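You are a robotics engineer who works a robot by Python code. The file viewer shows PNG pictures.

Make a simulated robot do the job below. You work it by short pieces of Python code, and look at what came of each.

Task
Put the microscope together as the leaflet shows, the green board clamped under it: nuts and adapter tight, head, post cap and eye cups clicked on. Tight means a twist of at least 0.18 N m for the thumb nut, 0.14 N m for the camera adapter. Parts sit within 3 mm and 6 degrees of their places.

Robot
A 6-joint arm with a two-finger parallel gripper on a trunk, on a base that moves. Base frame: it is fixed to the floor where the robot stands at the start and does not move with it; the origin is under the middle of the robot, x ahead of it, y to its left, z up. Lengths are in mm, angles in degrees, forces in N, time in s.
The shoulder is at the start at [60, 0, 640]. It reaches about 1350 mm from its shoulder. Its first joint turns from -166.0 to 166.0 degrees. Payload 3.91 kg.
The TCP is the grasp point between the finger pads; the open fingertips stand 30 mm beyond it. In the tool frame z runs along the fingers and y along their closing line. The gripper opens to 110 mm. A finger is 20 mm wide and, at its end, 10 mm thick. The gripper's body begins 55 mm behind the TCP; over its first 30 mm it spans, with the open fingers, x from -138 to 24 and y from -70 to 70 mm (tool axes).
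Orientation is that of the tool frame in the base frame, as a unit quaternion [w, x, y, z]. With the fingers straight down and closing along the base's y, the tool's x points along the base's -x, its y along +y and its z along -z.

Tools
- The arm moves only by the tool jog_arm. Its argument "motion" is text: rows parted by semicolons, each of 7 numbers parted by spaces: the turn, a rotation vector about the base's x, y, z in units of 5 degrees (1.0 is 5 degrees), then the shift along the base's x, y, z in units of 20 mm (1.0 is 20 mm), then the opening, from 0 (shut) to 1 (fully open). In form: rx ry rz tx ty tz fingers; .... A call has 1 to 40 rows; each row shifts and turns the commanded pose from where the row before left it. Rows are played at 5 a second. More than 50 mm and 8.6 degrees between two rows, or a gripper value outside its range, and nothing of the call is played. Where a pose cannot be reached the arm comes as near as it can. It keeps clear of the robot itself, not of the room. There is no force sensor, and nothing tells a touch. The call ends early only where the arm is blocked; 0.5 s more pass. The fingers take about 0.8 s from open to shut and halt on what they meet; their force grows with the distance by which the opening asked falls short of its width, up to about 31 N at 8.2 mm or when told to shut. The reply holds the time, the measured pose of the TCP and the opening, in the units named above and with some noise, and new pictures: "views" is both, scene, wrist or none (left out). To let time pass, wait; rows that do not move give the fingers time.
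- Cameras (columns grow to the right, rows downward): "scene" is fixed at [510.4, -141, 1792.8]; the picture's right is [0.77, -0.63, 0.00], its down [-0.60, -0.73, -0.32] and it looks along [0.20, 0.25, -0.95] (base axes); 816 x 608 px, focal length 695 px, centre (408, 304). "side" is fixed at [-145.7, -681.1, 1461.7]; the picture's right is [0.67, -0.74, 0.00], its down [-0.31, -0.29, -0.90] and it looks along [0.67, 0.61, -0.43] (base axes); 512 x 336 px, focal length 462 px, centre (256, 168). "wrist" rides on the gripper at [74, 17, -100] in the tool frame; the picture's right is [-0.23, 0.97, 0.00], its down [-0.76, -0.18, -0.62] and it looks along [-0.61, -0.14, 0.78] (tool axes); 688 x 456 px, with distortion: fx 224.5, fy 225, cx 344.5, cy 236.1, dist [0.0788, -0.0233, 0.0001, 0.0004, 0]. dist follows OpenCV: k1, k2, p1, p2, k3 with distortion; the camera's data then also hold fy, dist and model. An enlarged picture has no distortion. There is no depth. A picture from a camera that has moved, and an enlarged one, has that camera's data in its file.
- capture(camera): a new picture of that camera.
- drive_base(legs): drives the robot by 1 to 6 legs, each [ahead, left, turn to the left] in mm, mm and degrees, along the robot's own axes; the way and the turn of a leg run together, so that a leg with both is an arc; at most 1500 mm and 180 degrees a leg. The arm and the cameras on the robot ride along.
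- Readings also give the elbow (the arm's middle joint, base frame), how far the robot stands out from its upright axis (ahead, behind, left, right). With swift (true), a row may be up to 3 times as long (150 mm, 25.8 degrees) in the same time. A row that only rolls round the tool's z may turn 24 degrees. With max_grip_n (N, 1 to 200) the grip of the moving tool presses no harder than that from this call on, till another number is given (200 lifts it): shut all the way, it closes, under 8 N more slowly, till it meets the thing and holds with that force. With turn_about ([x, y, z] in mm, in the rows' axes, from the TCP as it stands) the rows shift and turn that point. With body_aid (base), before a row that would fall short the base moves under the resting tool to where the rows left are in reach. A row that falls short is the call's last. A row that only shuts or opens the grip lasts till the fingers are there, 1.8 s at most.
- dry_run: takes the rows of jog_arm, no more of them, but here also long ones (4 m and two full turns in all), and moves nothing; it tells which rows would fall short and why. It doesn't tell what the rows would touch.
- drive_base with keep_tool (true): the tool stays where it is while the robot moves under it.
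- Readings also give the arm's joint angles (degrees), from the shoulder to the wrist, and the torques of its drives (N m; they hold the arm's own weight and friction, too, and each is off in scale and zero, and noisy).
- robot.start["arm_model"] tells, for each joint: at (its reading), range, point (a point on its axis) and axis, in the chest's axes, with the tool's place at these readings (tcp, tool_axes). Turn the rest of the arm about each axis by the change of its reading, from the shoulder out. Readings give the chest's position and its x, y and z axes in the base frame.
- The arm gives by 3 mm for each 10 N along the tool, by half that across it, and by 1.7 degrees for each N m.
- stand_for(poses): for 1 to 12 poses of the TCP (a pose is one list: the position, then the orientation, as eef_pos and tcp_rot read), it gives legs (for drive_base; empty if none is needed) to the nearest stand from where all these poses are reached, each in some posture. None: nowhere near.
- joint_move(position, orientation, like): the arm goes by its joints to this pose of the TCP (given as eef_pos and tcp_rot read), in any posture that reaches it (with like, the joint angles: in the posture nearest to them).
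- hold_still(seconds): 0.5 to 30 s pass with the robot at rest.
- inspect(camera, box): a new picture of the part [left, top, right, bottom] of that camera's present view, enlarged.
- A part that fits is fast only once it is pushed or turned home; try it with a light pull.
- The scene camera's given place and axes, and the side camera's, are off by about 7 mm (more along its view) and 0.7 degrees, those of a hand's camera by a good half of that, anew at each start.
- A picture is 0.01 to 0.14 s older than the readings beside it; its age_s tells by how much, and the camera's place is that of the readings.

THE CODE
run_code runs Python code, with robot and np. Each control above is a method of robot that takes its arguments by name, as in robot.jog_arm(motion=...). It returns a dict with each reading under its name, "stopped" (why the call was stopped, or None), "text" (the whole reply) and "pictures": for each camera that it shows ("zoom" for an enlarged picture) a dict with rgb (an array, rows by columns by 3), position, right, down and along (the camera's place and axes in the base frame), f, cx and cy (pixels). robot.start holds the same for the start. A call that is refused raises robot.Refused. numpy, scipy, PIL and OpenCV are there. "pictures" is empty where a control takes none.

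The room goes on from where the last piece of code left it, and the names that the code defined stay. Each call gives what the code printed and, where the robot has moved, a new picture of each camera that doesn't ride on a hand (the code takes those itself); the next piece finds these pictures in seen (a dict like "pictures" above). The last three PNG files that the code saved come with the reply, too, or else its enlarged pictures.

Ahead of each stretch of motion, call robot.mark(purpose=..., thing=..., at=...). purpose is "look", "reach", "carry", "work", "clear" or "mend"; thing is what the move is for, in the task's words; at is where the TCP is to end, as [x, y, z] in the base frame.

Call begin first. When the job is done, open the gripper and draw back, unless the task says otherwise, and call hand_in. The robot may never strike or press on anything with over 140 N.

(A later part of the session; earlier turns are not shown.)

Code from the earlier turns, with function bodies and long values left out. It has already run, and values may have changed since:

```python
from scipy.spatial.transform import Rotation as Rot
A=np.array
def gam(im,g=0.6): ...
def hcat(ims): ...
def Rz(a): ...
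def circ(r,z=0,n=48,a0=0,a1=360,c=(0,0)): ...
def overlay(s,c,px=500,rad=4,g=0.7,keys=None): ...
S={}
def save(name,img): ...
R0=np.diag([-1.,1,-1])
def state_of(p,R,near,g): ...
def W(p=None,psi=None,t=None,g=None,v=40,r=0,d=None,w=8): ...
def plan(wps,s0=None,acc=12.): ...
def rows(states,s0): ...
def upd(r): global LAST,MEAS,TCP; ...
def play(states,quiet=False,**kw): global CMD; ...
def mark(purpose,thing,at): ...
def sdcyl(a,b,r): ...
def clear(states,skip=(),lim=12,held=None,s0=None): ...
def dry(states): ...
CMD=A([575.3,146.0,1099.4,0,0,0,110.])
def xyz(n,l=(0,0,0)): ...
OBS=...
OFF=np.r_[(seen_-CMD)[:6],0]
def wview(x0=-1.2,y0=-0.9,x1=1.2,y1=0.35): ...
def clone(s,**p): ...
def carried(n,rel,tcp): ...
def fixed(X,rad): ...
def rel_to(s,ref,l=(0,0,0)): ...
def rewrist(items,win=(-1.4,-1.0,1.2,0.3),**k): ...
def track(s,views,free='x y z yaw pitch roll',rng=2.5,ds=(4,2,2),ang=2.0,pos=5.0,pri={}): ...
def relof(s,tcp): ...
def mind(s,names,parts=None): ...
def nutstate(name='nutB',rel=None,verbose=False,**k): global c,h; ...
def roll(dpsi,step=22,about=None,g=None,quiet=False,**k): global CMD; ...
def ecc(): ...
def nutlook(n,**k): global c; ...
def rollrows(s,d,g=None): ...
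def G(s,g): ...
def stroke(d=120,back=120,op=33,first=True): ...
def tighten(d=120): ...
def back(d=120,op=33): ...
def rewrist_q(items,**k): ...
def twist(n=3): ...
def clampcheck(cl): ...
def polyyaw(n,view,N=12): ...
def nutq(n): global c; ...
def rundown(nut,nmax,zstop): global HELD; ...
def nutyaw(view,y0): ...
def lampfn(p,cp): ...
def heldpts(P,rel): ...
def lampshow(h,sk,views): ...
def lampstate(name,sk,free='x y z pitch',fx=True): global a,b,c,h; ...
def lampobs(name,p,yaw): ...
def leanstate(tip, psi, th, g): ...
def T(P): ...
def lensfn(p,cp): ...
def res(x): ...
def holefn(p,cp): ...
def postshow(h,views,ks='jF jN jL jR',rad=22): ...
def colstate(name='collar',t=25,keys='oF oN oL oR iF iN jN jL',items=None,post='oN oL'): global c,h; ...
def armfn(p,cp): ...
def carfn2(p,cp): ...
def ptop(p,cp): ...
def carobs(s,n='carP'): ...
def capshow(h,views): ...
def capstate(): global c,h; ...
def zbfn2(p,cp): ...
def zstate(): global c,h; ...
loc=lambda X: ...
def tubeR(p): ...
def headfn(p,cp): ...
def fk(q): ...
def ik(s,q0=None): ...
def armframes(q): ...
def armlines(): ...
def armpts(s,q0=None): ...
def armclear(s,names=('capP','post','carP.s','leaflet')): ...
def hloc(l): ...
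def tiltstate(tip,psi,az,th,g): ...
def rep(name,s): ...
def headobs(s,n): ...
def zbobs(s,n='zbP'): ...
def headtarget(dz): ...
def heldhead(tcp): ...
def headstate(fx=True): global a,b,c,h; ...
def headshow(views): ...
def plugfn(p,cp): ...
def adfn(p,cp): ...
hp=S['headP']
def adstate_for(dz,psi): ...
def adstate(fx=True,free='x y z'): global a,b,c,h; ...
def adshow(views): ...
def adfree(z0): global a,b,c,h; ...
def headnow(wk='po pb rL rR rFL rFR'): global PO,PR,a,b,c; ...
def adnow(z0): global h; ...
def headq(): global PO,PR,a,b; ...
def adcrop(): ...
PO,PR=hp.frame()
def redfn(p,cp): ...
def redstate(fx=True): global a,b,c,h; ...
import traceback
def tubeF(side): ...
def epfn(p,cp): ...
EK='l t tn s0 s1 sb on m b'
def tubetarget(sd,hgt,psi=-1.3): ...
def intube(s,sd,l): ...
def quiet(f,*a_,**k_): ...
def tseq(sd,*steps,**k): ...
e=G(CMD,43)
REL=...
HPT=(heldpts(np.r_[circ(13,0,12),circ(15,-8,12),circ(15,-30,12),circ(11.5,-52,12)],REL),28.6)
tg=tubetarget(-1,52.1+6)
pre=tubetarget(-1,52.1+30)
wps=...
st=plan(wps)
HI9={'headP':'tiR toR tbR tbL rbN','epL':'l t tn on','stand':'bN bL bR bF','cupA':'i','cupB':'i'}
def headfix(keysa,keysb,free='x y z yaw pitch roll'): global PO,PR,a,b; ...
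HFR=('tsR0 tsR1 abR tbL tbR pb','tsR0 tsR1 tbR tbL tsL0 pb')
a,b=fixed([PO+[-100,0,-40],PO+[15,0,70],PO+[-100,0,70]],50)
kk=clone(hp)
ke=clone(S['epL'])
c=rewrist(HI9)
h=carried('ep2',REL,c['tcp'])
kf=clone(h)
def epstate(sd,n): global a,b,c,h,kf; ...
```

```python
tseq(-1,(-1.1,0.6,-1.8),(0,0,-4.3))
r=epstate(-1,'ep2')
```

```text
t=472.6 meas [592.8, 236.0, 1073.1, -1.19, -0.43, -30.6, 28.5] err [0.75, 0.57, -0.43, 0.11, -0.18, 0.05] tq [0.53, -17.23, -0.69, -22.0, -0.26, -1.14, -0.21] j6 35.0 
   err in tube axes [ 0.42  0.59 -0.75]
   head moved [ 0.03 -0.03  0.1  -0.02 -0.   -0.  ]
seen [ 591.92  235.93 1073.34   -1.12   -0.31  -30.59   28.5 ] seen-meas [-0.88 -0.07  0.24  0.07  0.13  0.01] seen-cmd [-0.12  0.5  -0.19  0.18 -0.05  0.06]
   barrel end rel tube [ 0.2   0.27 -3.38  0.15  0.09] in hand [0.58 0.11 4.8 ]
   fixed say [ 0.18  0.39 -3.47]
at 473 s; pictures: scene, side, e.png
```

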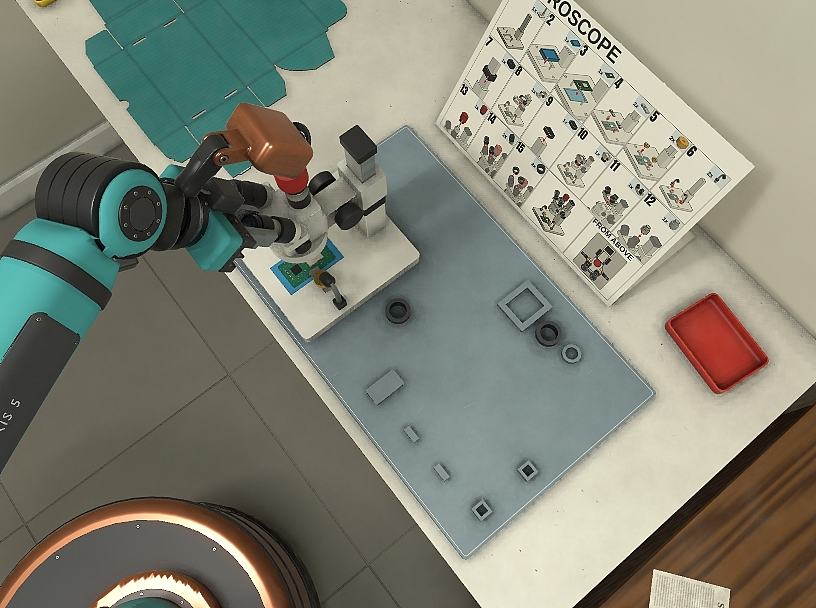

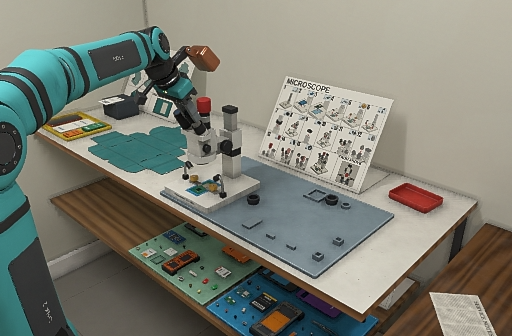

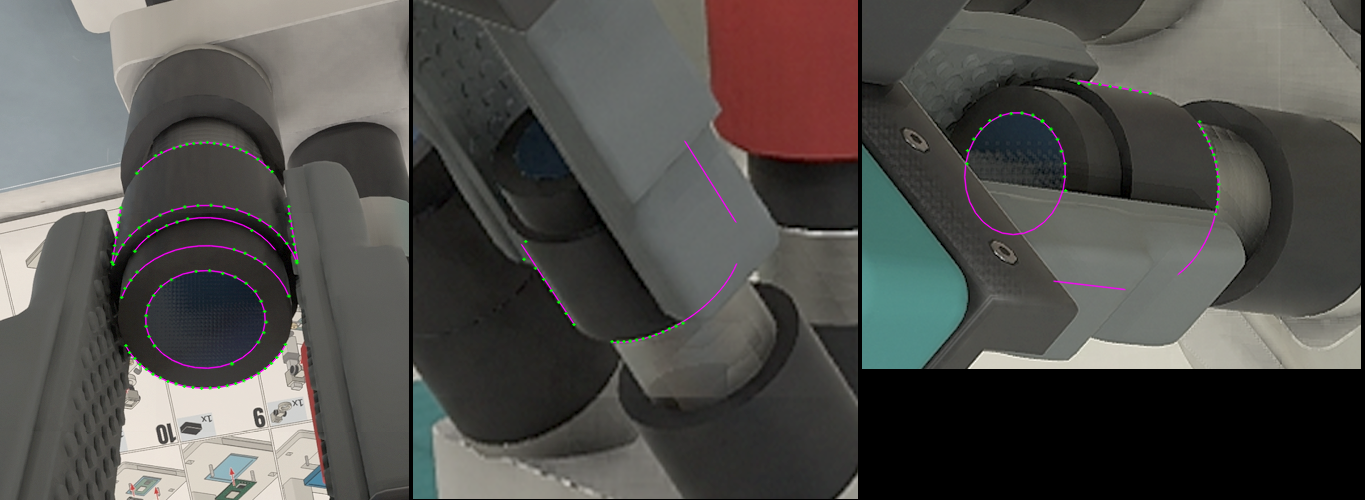

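```python
tseq(-1,(-0.2,-0.2,-5),(0,0,-7),(0,0,-5.5),(0,0,-2.5))
r=epstate(-1,'ep2')
```

```text
t=473.7 meas [600.9, 235.9, 1057.9, -1.19, -0.43, -30.63, 28.5] err [-1.13, 0.88, 1.69, 0.11, -0.18, 0.02] tq [1.99, -15.63, -1.12, -19.7, -0.55, -0.71, -0.09] j6 34.9 
   err in tube axes [-0.13  0.86  2.04]
   head moved [ 0.03 -0.11  0.06  0.04  0.    0.  ]
seen [ 601.37  235.32 1057.39   -1.12   -0.29  -30.67   28.5 ] seen-meas [ 0.47 -0.58 -0.51  0.07  0.14 -0.04] seen-cmd [-0.66  0.3   1.19  0.18 -0.04 -0.02]
   barrel end rel tube [  0.27  -0.2  -21.89   0.1    0.16] in hand [0.61 0.12 4.77]
   fixed say [ -0.19   0.43 -23.21]
at 474 s; pictures: scene, side, e.png
```

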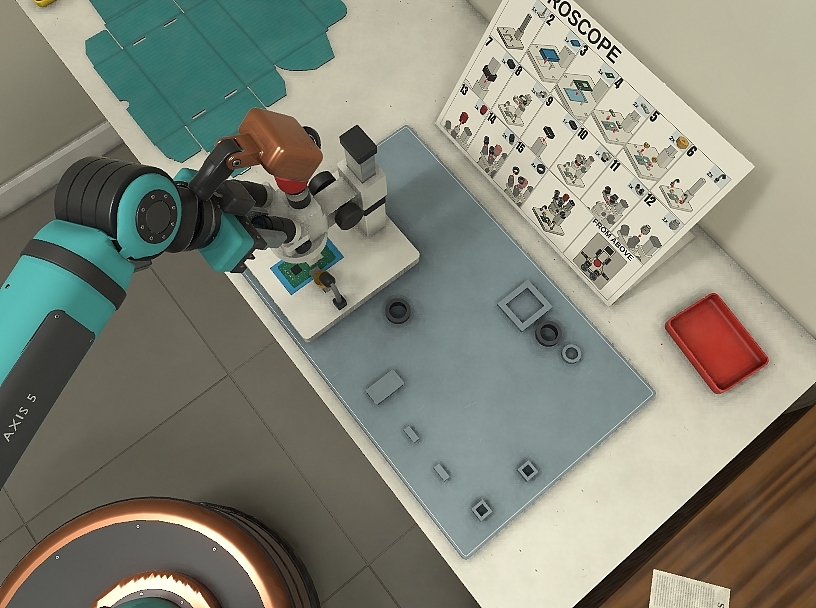

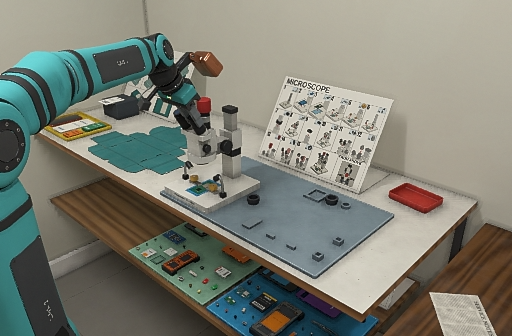

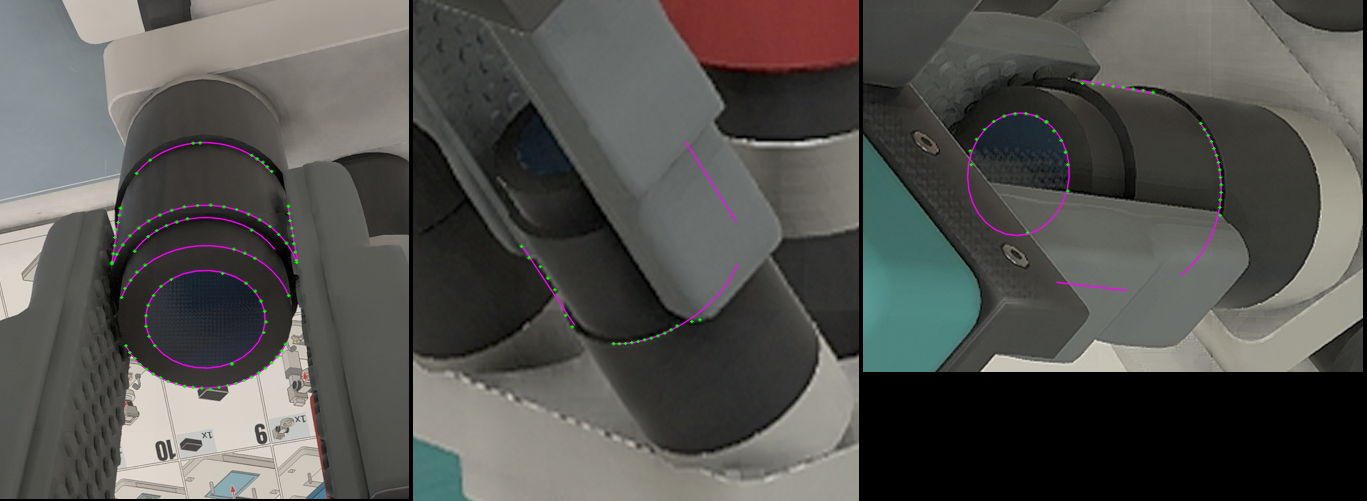

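```python
tR,RR=tubeF(-1);u=RR[:,2]
S['epR']=clone(h);OBS['epR']=sdcyl(tR,tR+u*22,15);OBS['epR.t']=sdcyl(tR,tR+u*30,13)
cA=xyz('cupA')
for ps in (-40,-25,-10,0,15,30):
    e=A([cA[0],cA[1],823.5,ps,0,0,54]);e0=e.copy();e0[2]=1000;print(ps,end=' ');clear([e],lim=45,s0=e0,skip=('cupA','mat'))
print(armclear(e,[n for n in OBS if n.startswith(('head','ep','red','car','zb','cap'))]))
for kk_,vv in S['cupA'].fn(S['cupA'].p,A([-70,0,100.])).items(): print(kk_,vv.min(0).round(1),vv.max(0).round(1))
```

```text
-40 Traceback (most recent call last):
  File "code258", line 5, in <module>
    e=A([cA[0],cA[1],823.5,ps,0,0,54]);e0=e.copy();e0[2]=1000;print(ps,end=' ');clear([e],lim=45,s0=e0,skip=('cupA','mat'))
                                                                                ~~~~~^^^^^^^^^^^^^^^^^^^^^^^^^^^^^^^^^^^^^^
TypeError: 'numpy.ndarray' object is not callable
at 474 s; pictures: none, as the robot has not moved
```

```python
try: clear([e],lim=45,s0=e0,skip=('cupA','mat'))
except Exception: traceback.print_exc()
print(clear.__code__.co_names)
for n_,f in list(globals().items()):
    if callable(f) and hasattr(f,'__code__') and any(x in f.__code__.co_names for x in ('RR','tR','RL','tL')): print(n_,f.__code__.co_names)
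```

```text
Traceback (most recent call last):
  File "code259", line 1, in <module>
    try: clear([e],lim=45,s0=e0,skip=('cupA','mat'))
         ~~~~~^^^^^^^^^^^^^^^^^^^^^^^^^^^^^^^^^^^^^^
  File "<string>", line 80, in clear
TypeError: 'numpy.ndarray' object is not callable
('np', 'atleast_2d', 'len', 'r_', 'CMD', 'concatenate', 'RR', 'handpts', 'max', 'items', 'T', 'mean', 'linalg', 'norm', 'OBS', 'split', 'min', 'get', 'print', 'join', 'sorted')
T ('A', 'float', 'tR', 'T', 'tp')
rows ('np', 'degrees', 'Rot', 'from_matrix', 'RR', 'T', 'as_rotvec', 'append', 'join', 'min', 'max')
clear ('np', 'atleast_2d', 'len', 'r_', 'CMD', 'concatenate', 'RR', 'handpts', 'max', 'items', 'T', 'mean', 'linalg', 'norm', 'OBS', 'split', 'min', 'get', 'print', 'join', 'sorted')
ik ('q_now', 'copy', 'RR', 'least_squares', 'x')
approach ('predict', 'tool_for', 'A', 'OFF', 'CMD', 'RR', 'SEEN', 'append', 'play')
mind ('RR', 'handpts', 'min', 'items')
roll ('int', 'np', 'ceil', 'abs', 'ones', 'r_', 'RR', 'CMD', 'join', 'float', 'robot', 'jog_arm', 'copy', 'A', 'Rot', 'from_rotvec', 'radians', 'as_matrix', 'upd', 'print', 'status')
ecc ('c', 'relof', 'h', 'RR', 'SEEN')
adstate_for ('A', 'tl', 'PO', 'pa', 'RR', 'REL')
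at 474 s; pictures: none, as the robot has not moved
```

```python
RTR=RR.copy();tTR=tR.copy()
def RR(s): return Rot.from_rotvec(np.radians([s[4],s[5],0])).as_matrix()@Rz(s[3])@R0
for s_ in (CMD,A([600,200,1000,37,5,-28,0.]),A([600,200,1000,-120,-12,8,0.])):
    print(np.abs(state_of(s_[:3],RR(s_),s_[3],s_[6])-s_).max())
print(np.abs(RR(MEAS)-TCP[1]).max(), LAST.keys())
for f in (rows,mind,ik):
    ins=list(dis.get_instructions(f))
    for i_,x in enumerate(ins):
        if x.argval=='RR': print(f.__name__,[(y.opname,y.argval) for y in ins[i_:i_+4]])
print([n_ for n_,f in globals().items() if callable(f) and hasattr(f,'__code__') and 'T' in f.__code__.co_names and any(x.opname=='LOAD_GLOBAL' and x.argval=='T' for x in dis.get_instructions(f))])
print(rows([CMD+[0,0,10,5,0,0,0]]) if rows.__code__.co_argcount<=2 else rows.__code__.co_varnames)
```

```text
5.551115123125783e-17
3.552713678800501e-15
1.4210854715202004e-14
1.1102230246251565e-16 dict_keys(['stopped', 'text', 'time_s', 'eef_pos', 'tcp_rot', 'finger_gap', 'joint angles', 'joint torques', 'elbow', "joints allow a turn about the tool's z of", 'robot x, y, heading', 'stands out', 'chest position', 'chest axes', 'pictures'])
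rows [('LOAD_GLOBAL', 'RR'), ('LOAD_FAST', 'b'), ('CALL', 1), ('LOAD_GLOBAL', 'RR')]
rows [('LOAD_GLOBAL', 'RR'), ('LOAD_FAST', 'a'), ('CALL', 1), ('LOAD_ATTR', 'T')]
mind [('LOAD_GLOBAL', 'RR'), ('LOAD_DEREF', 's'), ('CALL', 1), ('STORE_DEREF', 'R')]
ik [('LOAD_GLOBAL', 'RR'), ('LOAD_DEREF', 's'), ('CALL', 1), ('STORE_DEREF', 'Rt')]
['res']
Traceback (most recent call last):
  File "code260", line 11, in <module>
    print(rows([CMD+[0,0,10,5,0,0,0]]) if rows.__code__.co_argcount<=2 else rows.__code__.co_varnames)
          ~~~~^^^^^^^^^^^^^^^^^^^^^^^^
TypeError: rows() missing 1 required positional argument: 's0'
at 474 s; pictures: none, as the robot has not moved
```

```python
print(rows([CMD+[0,0,10,5,0,0,0]],CMD))
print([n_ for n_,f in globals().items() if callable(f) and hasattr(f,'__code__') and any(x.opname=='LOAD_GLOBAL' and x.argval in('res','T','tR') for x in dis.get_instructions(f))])
for ps in (-40,-25,-10,0,15,30):
    e=A([cA[0],cA[1],823.5,ps,0,0,54]);e0=e.copy();e0[2]=1000;print(ps,end=' ');clear([e],lim=45,s0=e0,skip=('cupA','mat'))
print(armclear(e,[n for n in OBS if n.startswith(('head','ep','red','car','zb','cap'))]))
for kk_,vv in S['cupA'].fn(S['cupA'].p,A([-70,0,100.])).items(): print(kk_,vv.min(0).round(1),vv.max(0).round(1))
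```

```text
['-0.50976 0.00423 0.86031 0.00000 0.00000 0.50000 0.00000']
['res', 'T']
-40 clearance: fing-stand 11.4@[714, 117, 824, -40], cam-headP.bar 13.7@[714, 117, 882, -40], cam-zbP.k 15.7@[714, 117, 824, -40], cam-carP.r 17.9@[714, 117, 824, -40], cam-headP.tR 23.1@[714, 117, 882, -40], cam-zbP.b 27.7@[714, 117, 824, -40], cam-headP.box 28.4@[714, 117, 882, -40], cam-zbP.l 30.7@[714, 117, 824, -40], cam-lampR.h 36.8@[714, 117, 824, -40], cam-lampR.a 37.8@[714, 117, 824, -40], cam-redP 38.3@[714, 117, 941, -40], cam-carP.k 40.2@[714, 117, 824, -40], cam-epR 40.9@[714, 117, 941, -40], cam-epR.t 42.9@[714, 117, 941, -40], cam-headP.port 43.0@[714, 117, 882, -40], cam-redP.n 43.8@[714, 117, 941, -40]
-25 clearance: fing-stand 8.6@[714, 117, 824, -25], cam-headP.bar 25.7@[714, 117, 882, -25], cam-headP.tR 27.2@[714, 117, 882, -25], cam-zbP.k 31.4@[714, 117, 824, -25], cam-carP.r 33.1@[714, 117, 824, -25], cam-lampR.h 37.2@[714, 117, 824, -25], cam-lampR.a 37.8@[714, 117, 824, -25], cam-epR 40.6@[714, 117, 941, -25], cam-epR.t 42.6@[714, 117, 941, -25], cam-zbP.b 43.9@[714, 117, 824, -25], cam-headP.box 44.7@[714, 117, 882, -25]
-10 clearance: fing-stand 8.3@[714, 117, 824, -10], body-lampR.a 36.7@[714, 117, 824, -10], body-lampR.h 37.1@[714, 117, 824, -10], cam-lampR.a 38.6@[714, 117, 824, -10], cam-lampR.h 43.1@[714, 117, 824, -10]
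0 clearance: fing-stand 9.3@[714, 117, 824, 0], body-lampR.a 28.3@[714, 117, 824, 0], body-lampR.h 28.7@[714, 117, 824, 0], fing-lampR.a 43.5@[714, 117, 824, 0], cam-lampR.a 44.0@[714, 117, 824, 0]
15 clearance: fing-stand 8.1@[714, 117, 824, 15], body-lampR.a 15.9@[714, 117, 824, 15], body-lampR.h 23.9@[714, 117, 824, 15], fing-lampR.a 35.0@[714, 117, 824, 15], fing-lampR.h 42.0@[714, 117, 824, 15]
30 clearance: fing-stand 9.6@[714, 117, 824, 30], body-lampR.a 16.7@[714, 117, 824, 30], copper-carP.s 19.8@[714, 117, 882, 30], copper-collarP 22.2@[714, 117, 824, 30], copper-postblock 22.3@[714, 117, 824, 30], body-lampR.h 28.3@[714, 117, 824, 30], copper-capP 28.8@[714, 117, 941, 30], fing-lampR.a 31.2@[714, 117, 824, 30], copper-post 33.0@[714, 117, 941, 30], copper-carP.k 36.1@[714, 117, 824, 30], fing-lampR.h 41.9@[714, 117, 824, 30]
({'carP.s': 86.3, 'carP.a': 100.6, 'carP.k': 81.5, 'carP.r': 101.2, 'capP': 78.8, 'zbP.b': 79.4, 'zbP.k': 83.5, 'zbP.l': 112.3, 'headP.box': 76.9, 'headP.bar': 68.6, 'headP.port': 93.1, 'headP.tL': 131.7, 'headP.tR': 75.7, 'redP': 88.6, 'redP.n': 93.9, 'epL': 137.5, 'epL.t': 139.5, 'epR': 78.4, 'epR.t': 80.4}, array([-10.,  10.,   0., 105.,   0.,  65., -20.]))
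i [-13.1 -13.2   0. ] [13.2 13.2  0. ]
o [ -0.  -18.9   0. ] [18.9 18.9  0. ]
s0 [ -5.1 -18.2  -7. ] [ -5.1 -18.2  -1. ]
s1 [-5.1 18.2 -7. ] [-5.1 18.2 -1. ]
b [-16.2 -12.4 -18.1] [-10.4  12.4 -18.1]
at 474 s; pictures: none, as the robot has not moved
```

```python
s0=G(CMD,42)
def cuppath(p0):
    return [W(p0+u*54,CMD[3],CMD[4:6],g=46,r=10),W([610,125,1085],-5,(-0.2,-20),g=50,r=50),W([cA[0],cA[1]-4,975],-10,(0,0),g=51,r=50),W([cA[0],cA[1],852],-10,(0,0),g=51)]
st=plan(cuppath(CMD[:3]),s0);print(np.array(st).round(0));clear(st,lim=45,s0=s0)
for s_ in st[3::2]: print(min(armclear(s_,[n for n in OBS if n.startswith(('head','ep','red','car','zb','cap'))])[0].values()),end=' ')
```

```text
[[ 595.  235. 1069.   -1.   -0.  -31.   43.]
 [ 581.  235. 1091.   -1.   -0.  -31.   45.]
 [ 583.  208. 1098.   -2.   -0.  -28.   47.]
 [ 595.  170. 1092.   -3.   -0.  -24.   48.]
 [ 613.  138. 1079.   -5.   -0.  -20.   50.]
 [ 639.  122. 1054.   -6.   -0.  -14.   50.]
 [ 666.  119. 1025.   -8.   -0.   -9.   51.]
 [ 693.  116.  995.   -9.   -0.   -4.   51.]
 [ 710.  114.  960.  -10.   -0.   -1.   51.]
 [ 714.  115.  920.  -10.    0.    0.   51.]
 [ 714.  116.  885.  -10.    0.    0.   51.]
 [ 714.  117.  863.  -10.    0.    0.   51.]
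 [ 714.  117.  852.  -10.    0.    0.   51.]]
clearance: fing-epR 5.8@[600, 235, 1060, -1], fing-epR.t 7.8@[600, 235, 1060, -1], fing-headP.tR 9.6@[600, 235, 1060, -1], fing-epL.t 13.8@[600, 235, 1060, -1], fing-epL 15.7@[595, 235, 1069, -1], fing-headP.tL 17.0@[600, 235, 1060, -1], fing-stand 17.2@[714, 117, 852, -10], fing-cupA 17.4@[714, 117, 852, -10], fing-redP 30.1@[600, 235, 1060, -1], fing-mat 34.1@[714, 117, 852, -10], fing-redP.n 34.6@[600, 235, 1060, -1], fing-adpP.b 35.4@[600, 235, 1060, -1], fing-headP.bar 37.4@[600, 235, 1060, -1], fing-headP.box 39.3@[600, 235, 1060, -1], fing-adpP.s 39.5@[600, 235, 1060, -1], fing-headP.port 42.8@[600, 235, 1060, -1]
204.4 170.4 122.8 92.4 83.6
at 474 s; pictures: none, as the robot has not moved
```

```python
HELD=None
mark('clear','eyepiece',CMD[:3]+u*54)
e=G(CMD,43);e[:3]+=u*1.0;play([e],True)
st=plan(cuppath(CMD[:3]))
mark('reach','eye cup',[cA[0],cA[1],823.5])
play(st)
cupfn0=S['cupA'].fn
def cupfn(p,cp):
    d=dict(cupfn0(p,cp));az=np.degrees(np.arctan2(cp[1],cp[0]))
    d['on']=circ(p['ro'],0,22,az-75,az+75);d['m']=circ(p['ro'],-p['hu'],22,az-65,az+65);d['ib']=circ(p['ri2'],-p['hi'],16,az+180-50,az+180+50);return d
for n in ('cupA','cupB'): S[n].fn=cupfn;S[n].p.update(hu=10.0,ri2=13.2,hi=18.0)
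c=rewrist({'cupA':'i o','cupB':'i o','stand':'bN bR bF','carP':'oN oR aR'})
k=clone(S['cupA']);track(k,[(c,'i o on m s0 s1')],'x y hu',rng=1.5,ds=(8,5,3,2));print(relof(k,c['tcp'])[0],OFF)
a,b=fixed([PO+[-100,0,-40],PO+[15,0,70],PO+[-100,0,70]],40)
save('c.png',hcat([overlay(k,c,px=700,g=0.5),gam(a['rgb'],0.7)]))
```

```text
t=477.6 meas [714.4, 116.1, 853.1, -9.87, -0.33, 0.14, 50.7] err [0.36, -1.11, 1.1, 0.13, -0.33, 0.14] tq [0.69, -35.12, -0.71, -20.14, 0.13, -0.56, -0.04] j6 20.2 
view k [-0.4   0.83 -1.09 -0.02  0.02  0.1 ] sd [0.21 0.23 0.19] cupA:60/0.18 stand:6/0.99
seen [714.89 117.05 853.53  -9.97  -0.1    0.12  50.7 ] seen-meas [ 0.49  0.95  0.43 -0.1   0.23 -0.02] seen-cmd [ 0.85 -0.16  1.53  0.03 -0.1   0.12]
x=714.04(0.02) y=117.21(0.02) hu=10.01(0.14) | wrist:114/0.21
[ 0.78369465  0.1098185  47.51482086] [ 0.85034353 -0.16209289  1.52556812  0.03379251 -0.10126059  0.12422047  0.        ]
at 478 s; pictures: scene, side, c.png
```

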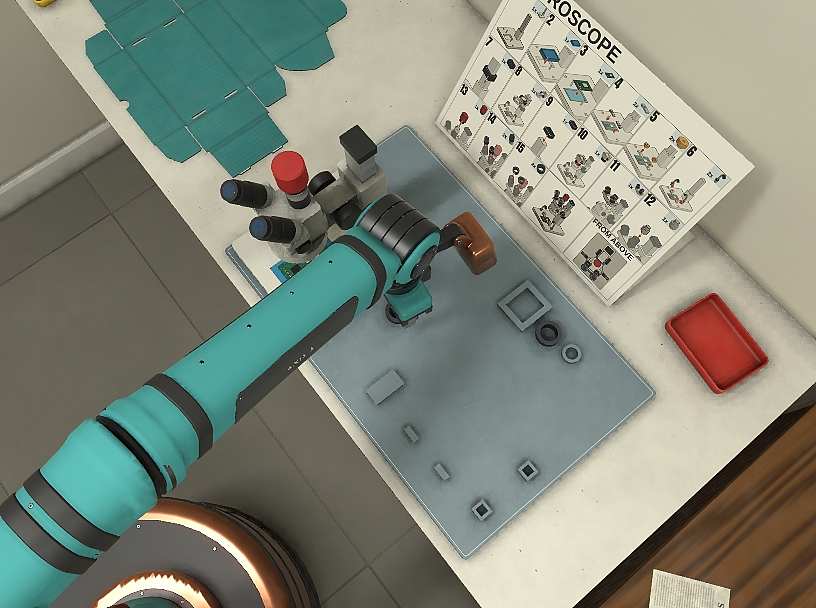

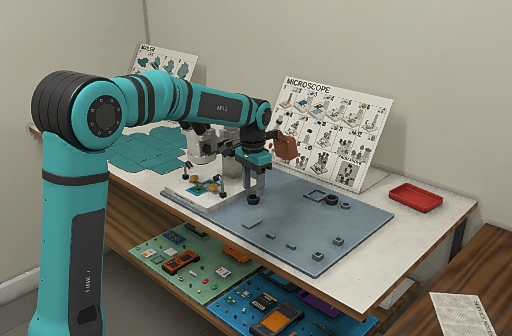

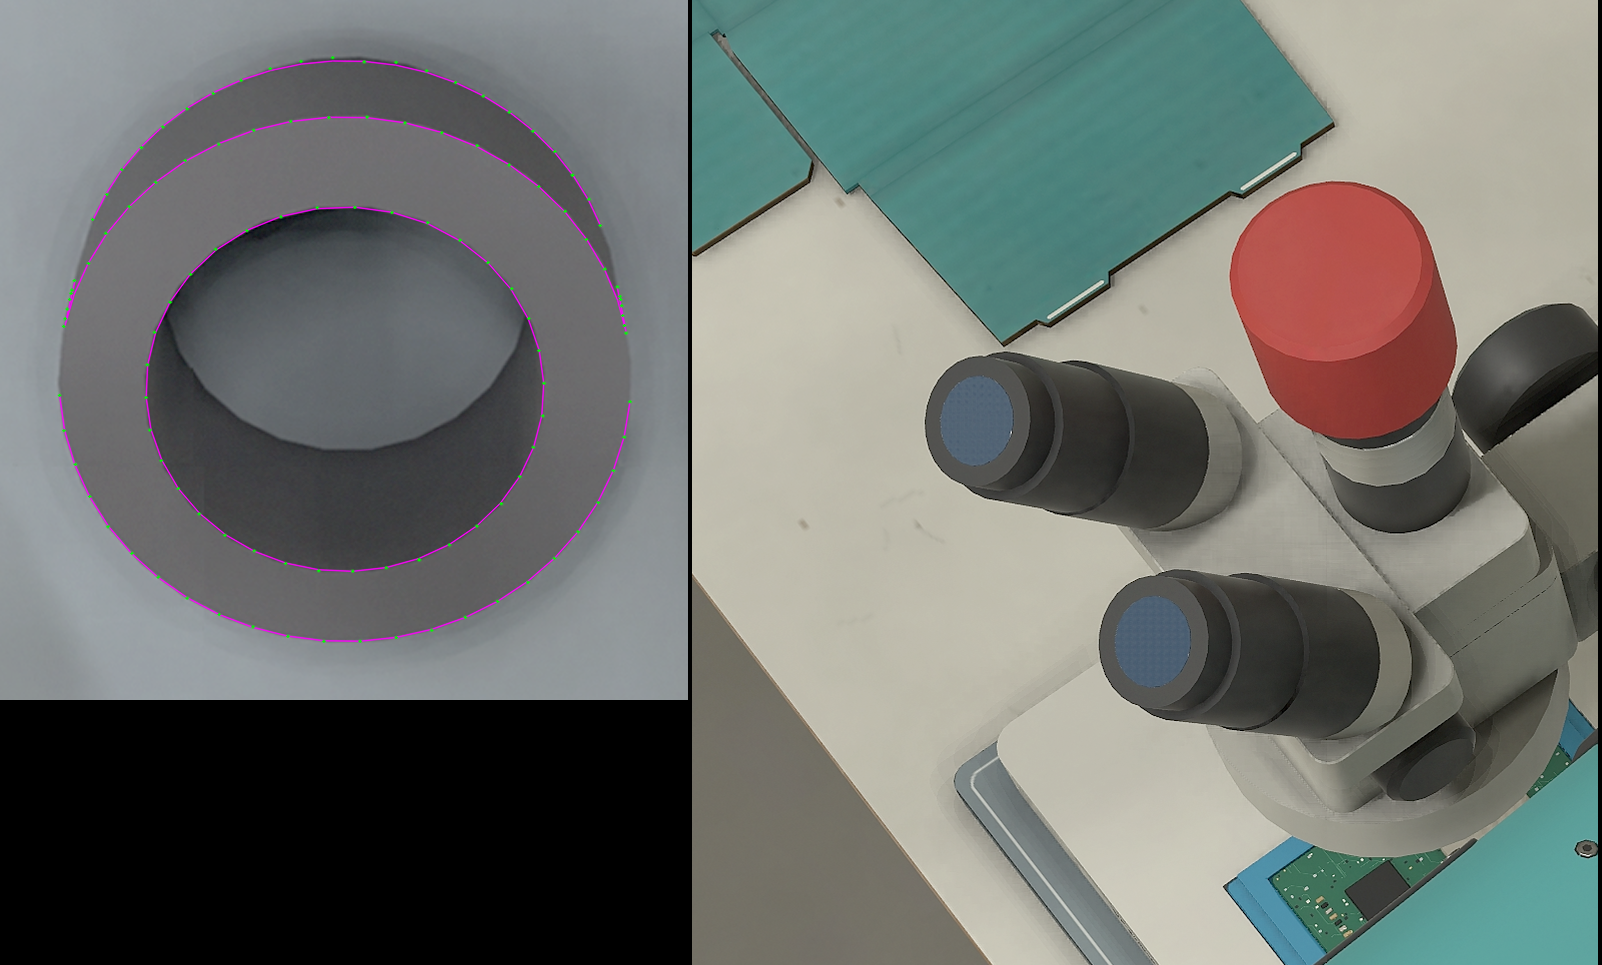

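```python
CK='i o on m s0 s1 ib'
def cuppick(n,dxy,z,items):
    global c,k,REL
    p=CMD[:3]+[*dxy,0];p[2]=z
    play(plan([W(p,CMD[3],(0,0),g=48,v=20)]))
    c=rewrist(items)
    k=clone(S[n]);track(k,[(c,CK)],'x y z',rng=2,ds=(6,3,2));d=relof(k,c['tcp'])[0];print(d,OFF)
    if abs(d[1])<1.6 and abs(d[0])<2.0 and 15<d[2]<20:
        play([G(CMD,0)])
        c=wview(-0.5,-0.5,0.5,0.2)
        k=carried(n,(A([d[0],0,d[2]]),relof(k,c['tcp'])[1]),c['tcp']);track(k,[(c,CK)],'x y z pitch roll',rng=2,ds=(8,5,3,2),pri=dict(pitch=0.4,roll=0.4));REL=relof(k,c['tcp']);print(REL)
    save('c.png',overlay(k,c,px=600,g=0.6))
cuppick('cupA',(-0.4,0),822.8,{'cupA':'i o on m','cupB':'i o','stand':'bN bR bF','carP':'oN oR aR'})
```

```text
t=478.8 meas [715.2, 117.5, 823.6, -9.87, -0.33, 0.14, 48.2] err [1.56, 0.29, 0.8, 0.13, -0.33, 0.14] tq [0.71, -35.35, -0.71, -19.46, -0.05, -0.48, -0.17] j6 20.3 
view k [-0.09  1.25 -0.09  0.   -0.01 -0.01] sd [0.18 0.18 0.1 ] cupA:103/0.23
seen [714.44 117.41 824.05  -9.87  -0.14   0.18  48.2 ] seen-meas [-0.76 -0.09  0.45  0.    0.19  0.04] seen-cmd [ 0.8   0.2   1.25  0.13 -0.14  0.18]
x=714.03(0.04) y=117.20(0.02) z=806.04(0.08) | wrist:129/0.25
[ 0.32162014 -0.22078368 18.01098682] [ 0.79890762  0.20211443  1.25083334  0.13215048 -0.13936343  0.18080783  0.        ]
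t=479.8 meas [713.4, 118.0, 823.3, -9.76, -0.33, 0.14, 36.7] err [-0.24, 0.79, 0.5, 0.24, -0.33, 0.14] tq [1.05, -34.49, -0.88, -19.64, 0.04, -0.64, -0.06] j6 20.2 
x=712.81(0.05) y=117.17(0.03) z=804.66(0.10) pitch=0.18(0.10) roll=-0.14(0.13) | wrist:121/0.26
(array([ 0.41643325, -0.80224429, 18.64163719]), array([[-0.98553707,  0.1694561 , -0.00114195],
       [ 0.169459  ,  0.98553173, -0.00329541],
       [ 0.000567  , -0.00344126, -0.99999392]]))
at 480 s; pictures: scene, side, c.png
```

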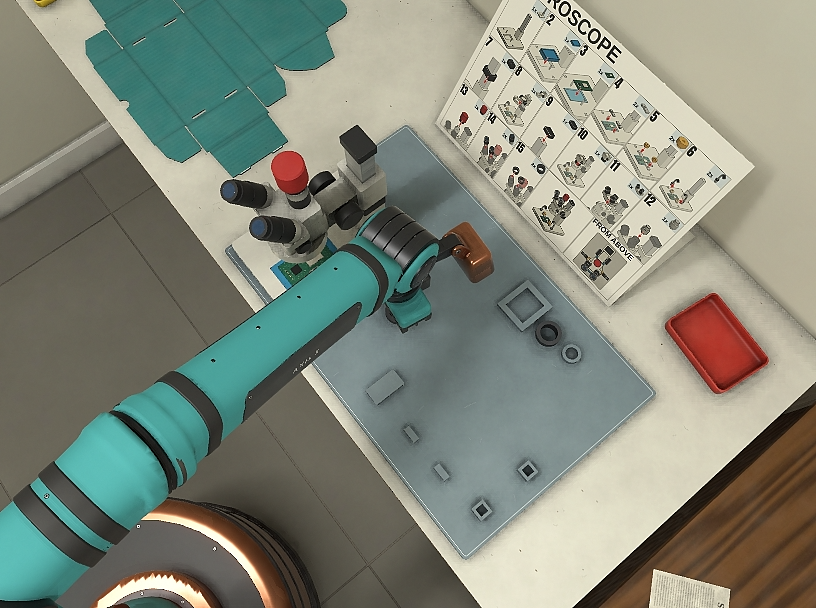

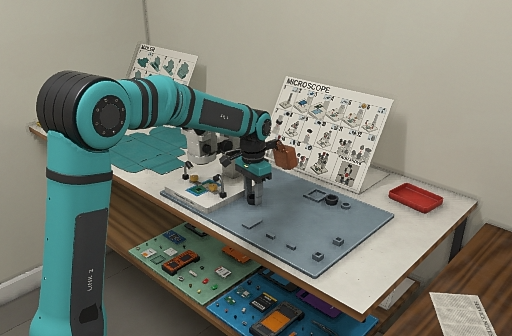

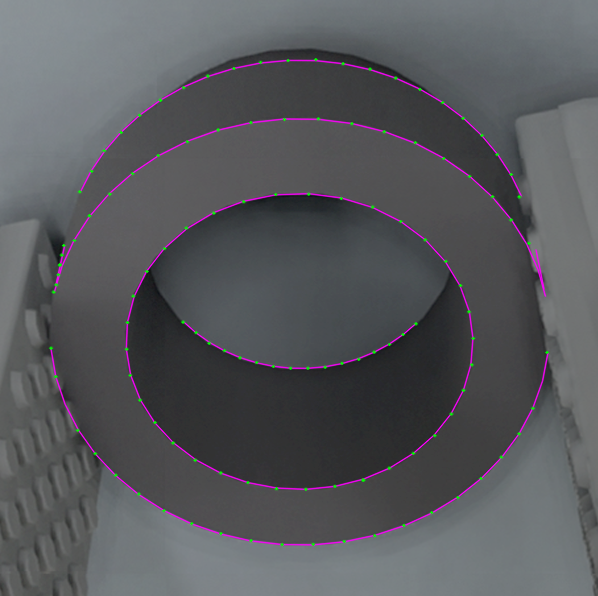

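```python
c=rewrist({'cupB':'i o','stand':'bN bR bF','carP':'oN oR aR'},verbose=False)
k=carried('cupA',REL,c['tcp']);track(k,[(c,CK)],'x y z pitch roll',rng=1.5,ds=(8,5,3,2),pri=dict(pitch=0.4,roll=0.4));REL=relof(k,c['tcp']);print(REL)
OBS.pop('cupA',None);HI9.pop('cupA',None)
HELD=([0.4,0,24],[38,38,12]);HPT=(heldpts(np.r_[circ(19,0,12),circ(19,-10,12),circ(16.2,-18,12)],REL),36.7)
tg=tubetarget(1,48+6);pre=tubetarget(1,48+32);print(tg,pre)
wps=[W([CMD[0],CMD[1]-3,965],-10,(0,0),r=50),W([605,135,1095],-4,(-0.3,-22),r=55),W(pre[:3],pre[3],pre[4:6],r=14),W(tg[:3],tg[3],tg[4:6],v=18)]
st=plan(wps);print(np.array(st).round(0));clear(st,lim=35,held=HPT);dry(st)
```

```text
view k [-0.2   0.04  0.09 -0.01  0.05 -0.06] sd [1.23 2.95 2.8 ] stand:14/0.11
seen [713.47 116.97 822.22  -9.73  -0.16   0.31  36.7 ] seen-meas [ 0.07 -1.03 -1.08  0.03  0.18  0.16] seen-cmd [-0.17 -0.24 -0.58  0.27 -0.16  0.31]
x=712.80(0.05) y=117.06(0.03) z=804.75(0.10) pitch=0.16(0.10) roll=-0.16(0.13) | wrist:121/0.22
(array([ 0.59196952,  0.03789207, 17.46589127]), array([[-0.98553552,  0.16945045,  0.00250801],
       [ 0.16945024,  0.9855387 , -0.00030002],
       [-0.00252258,  0.0001293 , -0.99999681]]))
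[ 583.86434887  297.76855865 1088.76547767   -1.3          -0.662591    -30.40223326    0.        ] [ 570.650539    298.04879874 1111.15558026   -1.3          -0.662591    -30.40223326    0.        ]
[[ 714.  117.  836.  -10.    0.    0.    0.]
 [ 714.  116.  861.  -10.    0.    0.    0.]
 [ 714.  116.  896.  -10.    0.    0.    0.]
 [ 712.  115.  935.  -10.   -0.   -0.    0.]
 [ 702.  117.  972.   -9.   -0.   -2.    0.]
 [ 681.  120. 1004.   -8.   -0.   -7.    0.]
 [ 657.  125. 1033.   -7.   -0.  -12.    0.]
 [ 632.  130. 1062.   -6.   -0.  -16.    0.]
 [ 610.  148. 1087.   -4.   -0.  -21.    0.]
 [ 595.  181. 1099.   -3.   -0.  -24.    0.]
 [ 587.  218. 1103.   -3.   -0.  -26.    0.]
 [ 580.  256. 1107.   -2.   -1.  -28.    0.]
 [ 573.  287. 1110.   -1.   -1.  -30.    0.]
 [ 579.  298. 1098.   -1.   -1.  -30.    0.]
 [ 584.  298. 1089.   -1.   -1.  -30.    0.]]
clearance: held-mat 3.9@[714, 117, 827, -10], held-epL.t 7.2@[584, 298, 1089, -1], fing-mat 9.5@[714, 117, 827, -10], fing-epL.t 13.1@[584, 298, 1089, -1], held-epR.t 14.0@[590, 206, 1102, -3], held-epL 14.5@[584, 298, 1089, -1], fing-stand 17.0@[714, 117, 827, -10], fing-epR.t 17.0@[593, 193, 1101, -3], fing-epL 20.2@[584, 298, 1089, -1], held-epR 21.8@[590, 206, 1102, -3], fing-epR 24.6@[593, 193, 1101, -3], held-stand 27.6@[714, 117, 827, -10]
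every row is in reach
at 480 s; pictures: scene, side, 6733_zoom.png, 6734_zoom.png, 6735_zoom.png
```

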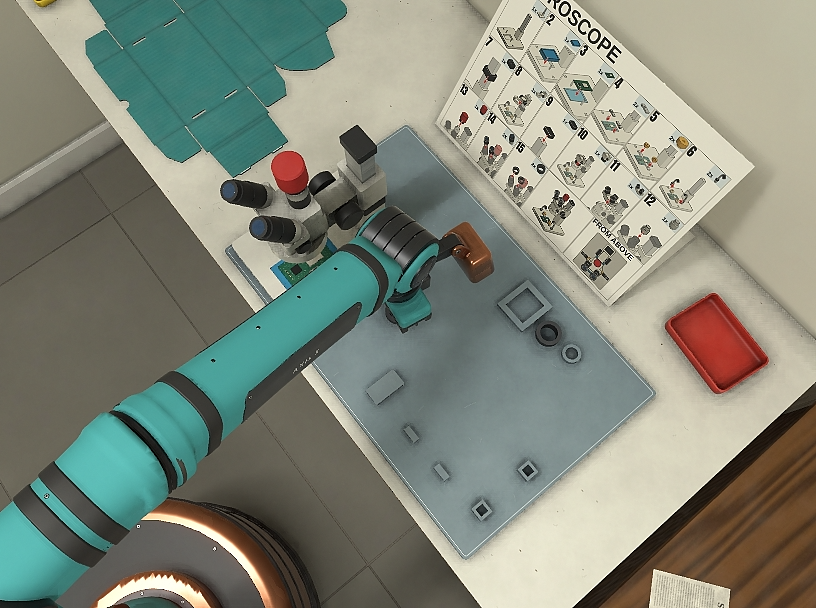

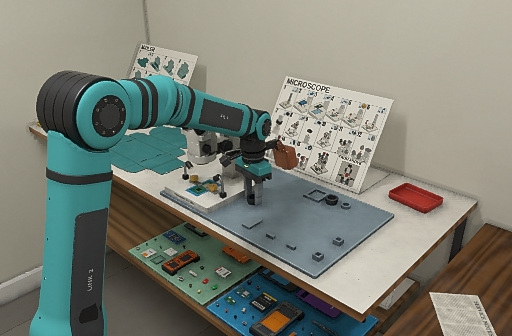

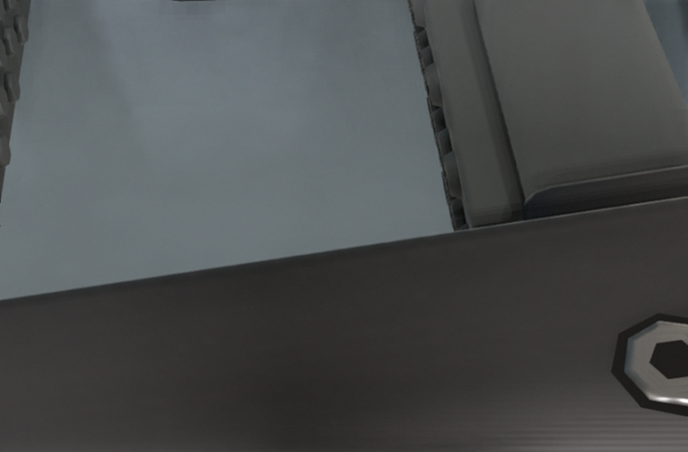

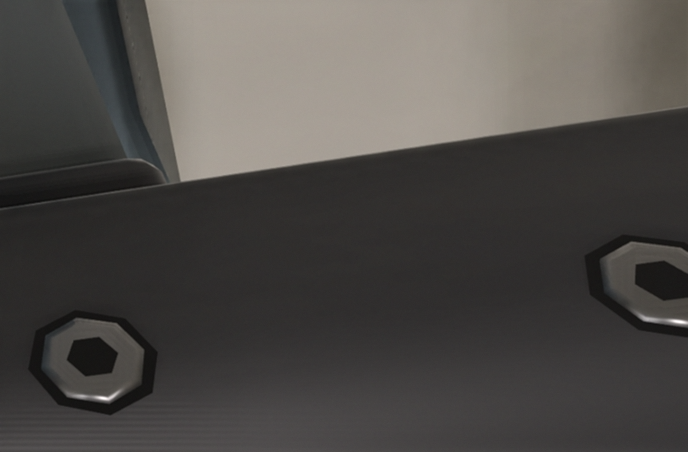

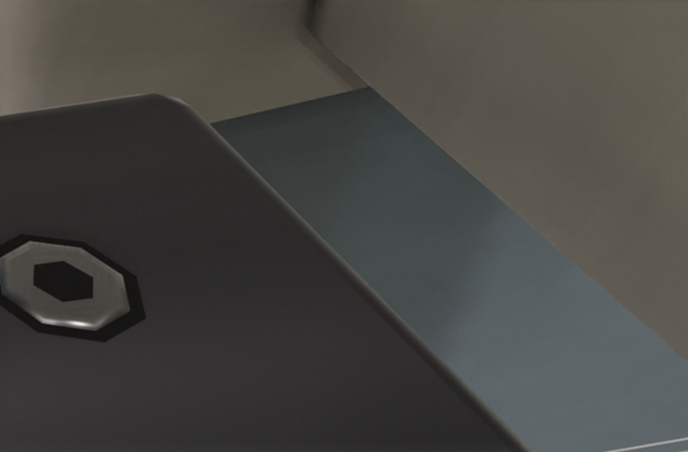

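```python
wps=[W([CMD[0],CMD[1]-3,965],-10,(0,0),r=50),W([592,135,1108],-3,(-0.3,-25),r=55),W(pre[:3],pre[3],pre[4:6],r=14),W(tg[:3],tg[3],tg[4:6],v=18)]
st=plan(wps);clear(st,lim=30,held=HPT)
mark('carry','eye cup',tubetarget(1,40)[:3])
play(st)
a,b=fixed([PO+[-100,0,-40],PO+[15,0,70],PO+[-110,0,80]],50)
kk=clone(hp);track(kk,[(a,HFR[0]),(b,HFR[1])],'x y z yaw',rng=0,ds=(6,4,2));print(rel_to(kk,hp))
ke=clone(S['epR']);track(ke,[(a,'l t tn on sb s0 s1'),(b,'l t tn on s0 s1')],'x y z pitch roll',rng=1,ds=(6,4,2),pri=dict(pitch=0.5,roll=0.5));print(intube(ke,-1,(0,0,-30)),intube(ke,-1,(0,0,0)));S['epR']=ke
HI10={'headP':'tbR tbL rbN toR toL','epR':'l t tn on','stand':'bN bL bR bF','cupB':'i'}
c=rewrist(HI10);h=carried('cupA',REL,c['tcp']);track(h,[(c,CK)],'x y z pitch roll',rng=0,ds=(5,3,2),pri=dict(z=0.5,pitch=0.4,roll=0.4))
print(intube(h,1,(0,0,-18)),relof(h,c['tcp'])[0])
save('d.png',hcat([overlay(h,c,px=700,rad=22,g=0.5),overlay(h,b,px=700,rad=22,g=0.5),overlay(h,a,px=700,rad=22,g=0.5)]))
save('e.png',hcat([overlay(S['epL'],c,px=700,rad=8,g=0.5),overlay(S['epL'],b,px=700,rad=8,g=0.5),overlay(S['epL'],a,px=700,rad=8,g=0.5)]))
```

```text
clearance: held-mat 4.1@[714, 117, 827, -10], held-epL.t 7.2@[584, 298, 1089, -1], fing-mat 9.6@[714, 117, 827, -10], fing-epL.t 13.1@[584, 298, 1089, -1], held-epL 14.5@[584, 298, 1089, -1], fing-stand 17.0@[714, 117, 827, -10], fing-epL 20.2@[584, 298, 1089, -1], fing-epR.t 23.5@[584, 298, 1089, -1], held-epR.t 23.9@[584, 201, 1109, -2], fing-epR 26.9@[584, 298, 1089, -1], held-stand 27.6@[714, 117, 827, -10]
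t=483.5 meas [584.4, 299.1, 1088.5, -1.19, -0.78, -30.26, 36.7] err [0.54, 1.33, -0.27, 0.11, -0.11, 0.14] tq [1.26, -20.43, 0.29, -21.5, -0.38, -0.94, -0.15] j6 41.3 
x=674.15(0.05) y=264.84(0.08) z=1015.30(0.11) yaw=-1.26(0.07) | scene:91/0.27 side:72/0.11
[ 0.04 -0.06  0.11  0.    0.    0.  ]
x=602.62(0.04) y=235.49(0.06) z=1052.42(0.08) pitch=-29.63(0.18) roll=-8.28(0.22) | scene:107/0.18 side:107/0.21
[-0.44 -0.04 -0.04 -0.11  0.07] [-0.5  -0.   29.96 -0.11  0.07]
view k [ 1.35 -0.02 -0.27  0.02 -0.02  0.01] sd [0.06 0.05 0.08] headP:102/0.28 epR:89/0.34 stand:25/0.59 cupB:36/0.22
seen [ 584.68  297.15 1089.14   -1.25   -0.61  -30.18   36.7 ] seen-meas [ 0.28 -1.95  0.64 -0.06  0.17  0.09] seen-cmd [ 0.81 -0.62  0.38  0.05  0.06  0.23]
x=593.08(0.11) y=296.99(0.03) z=1073.66(0.07) pitch=-29.96(0.11) roll=-5.58(0.15) | wrist:95/0.27
[ 0.86 -0.59 35.76  0.13 -0.07] [ 0.52366381  0.00822917 17.61058317]
at 484 s; pictures: scene, side, d.png, e.png
```

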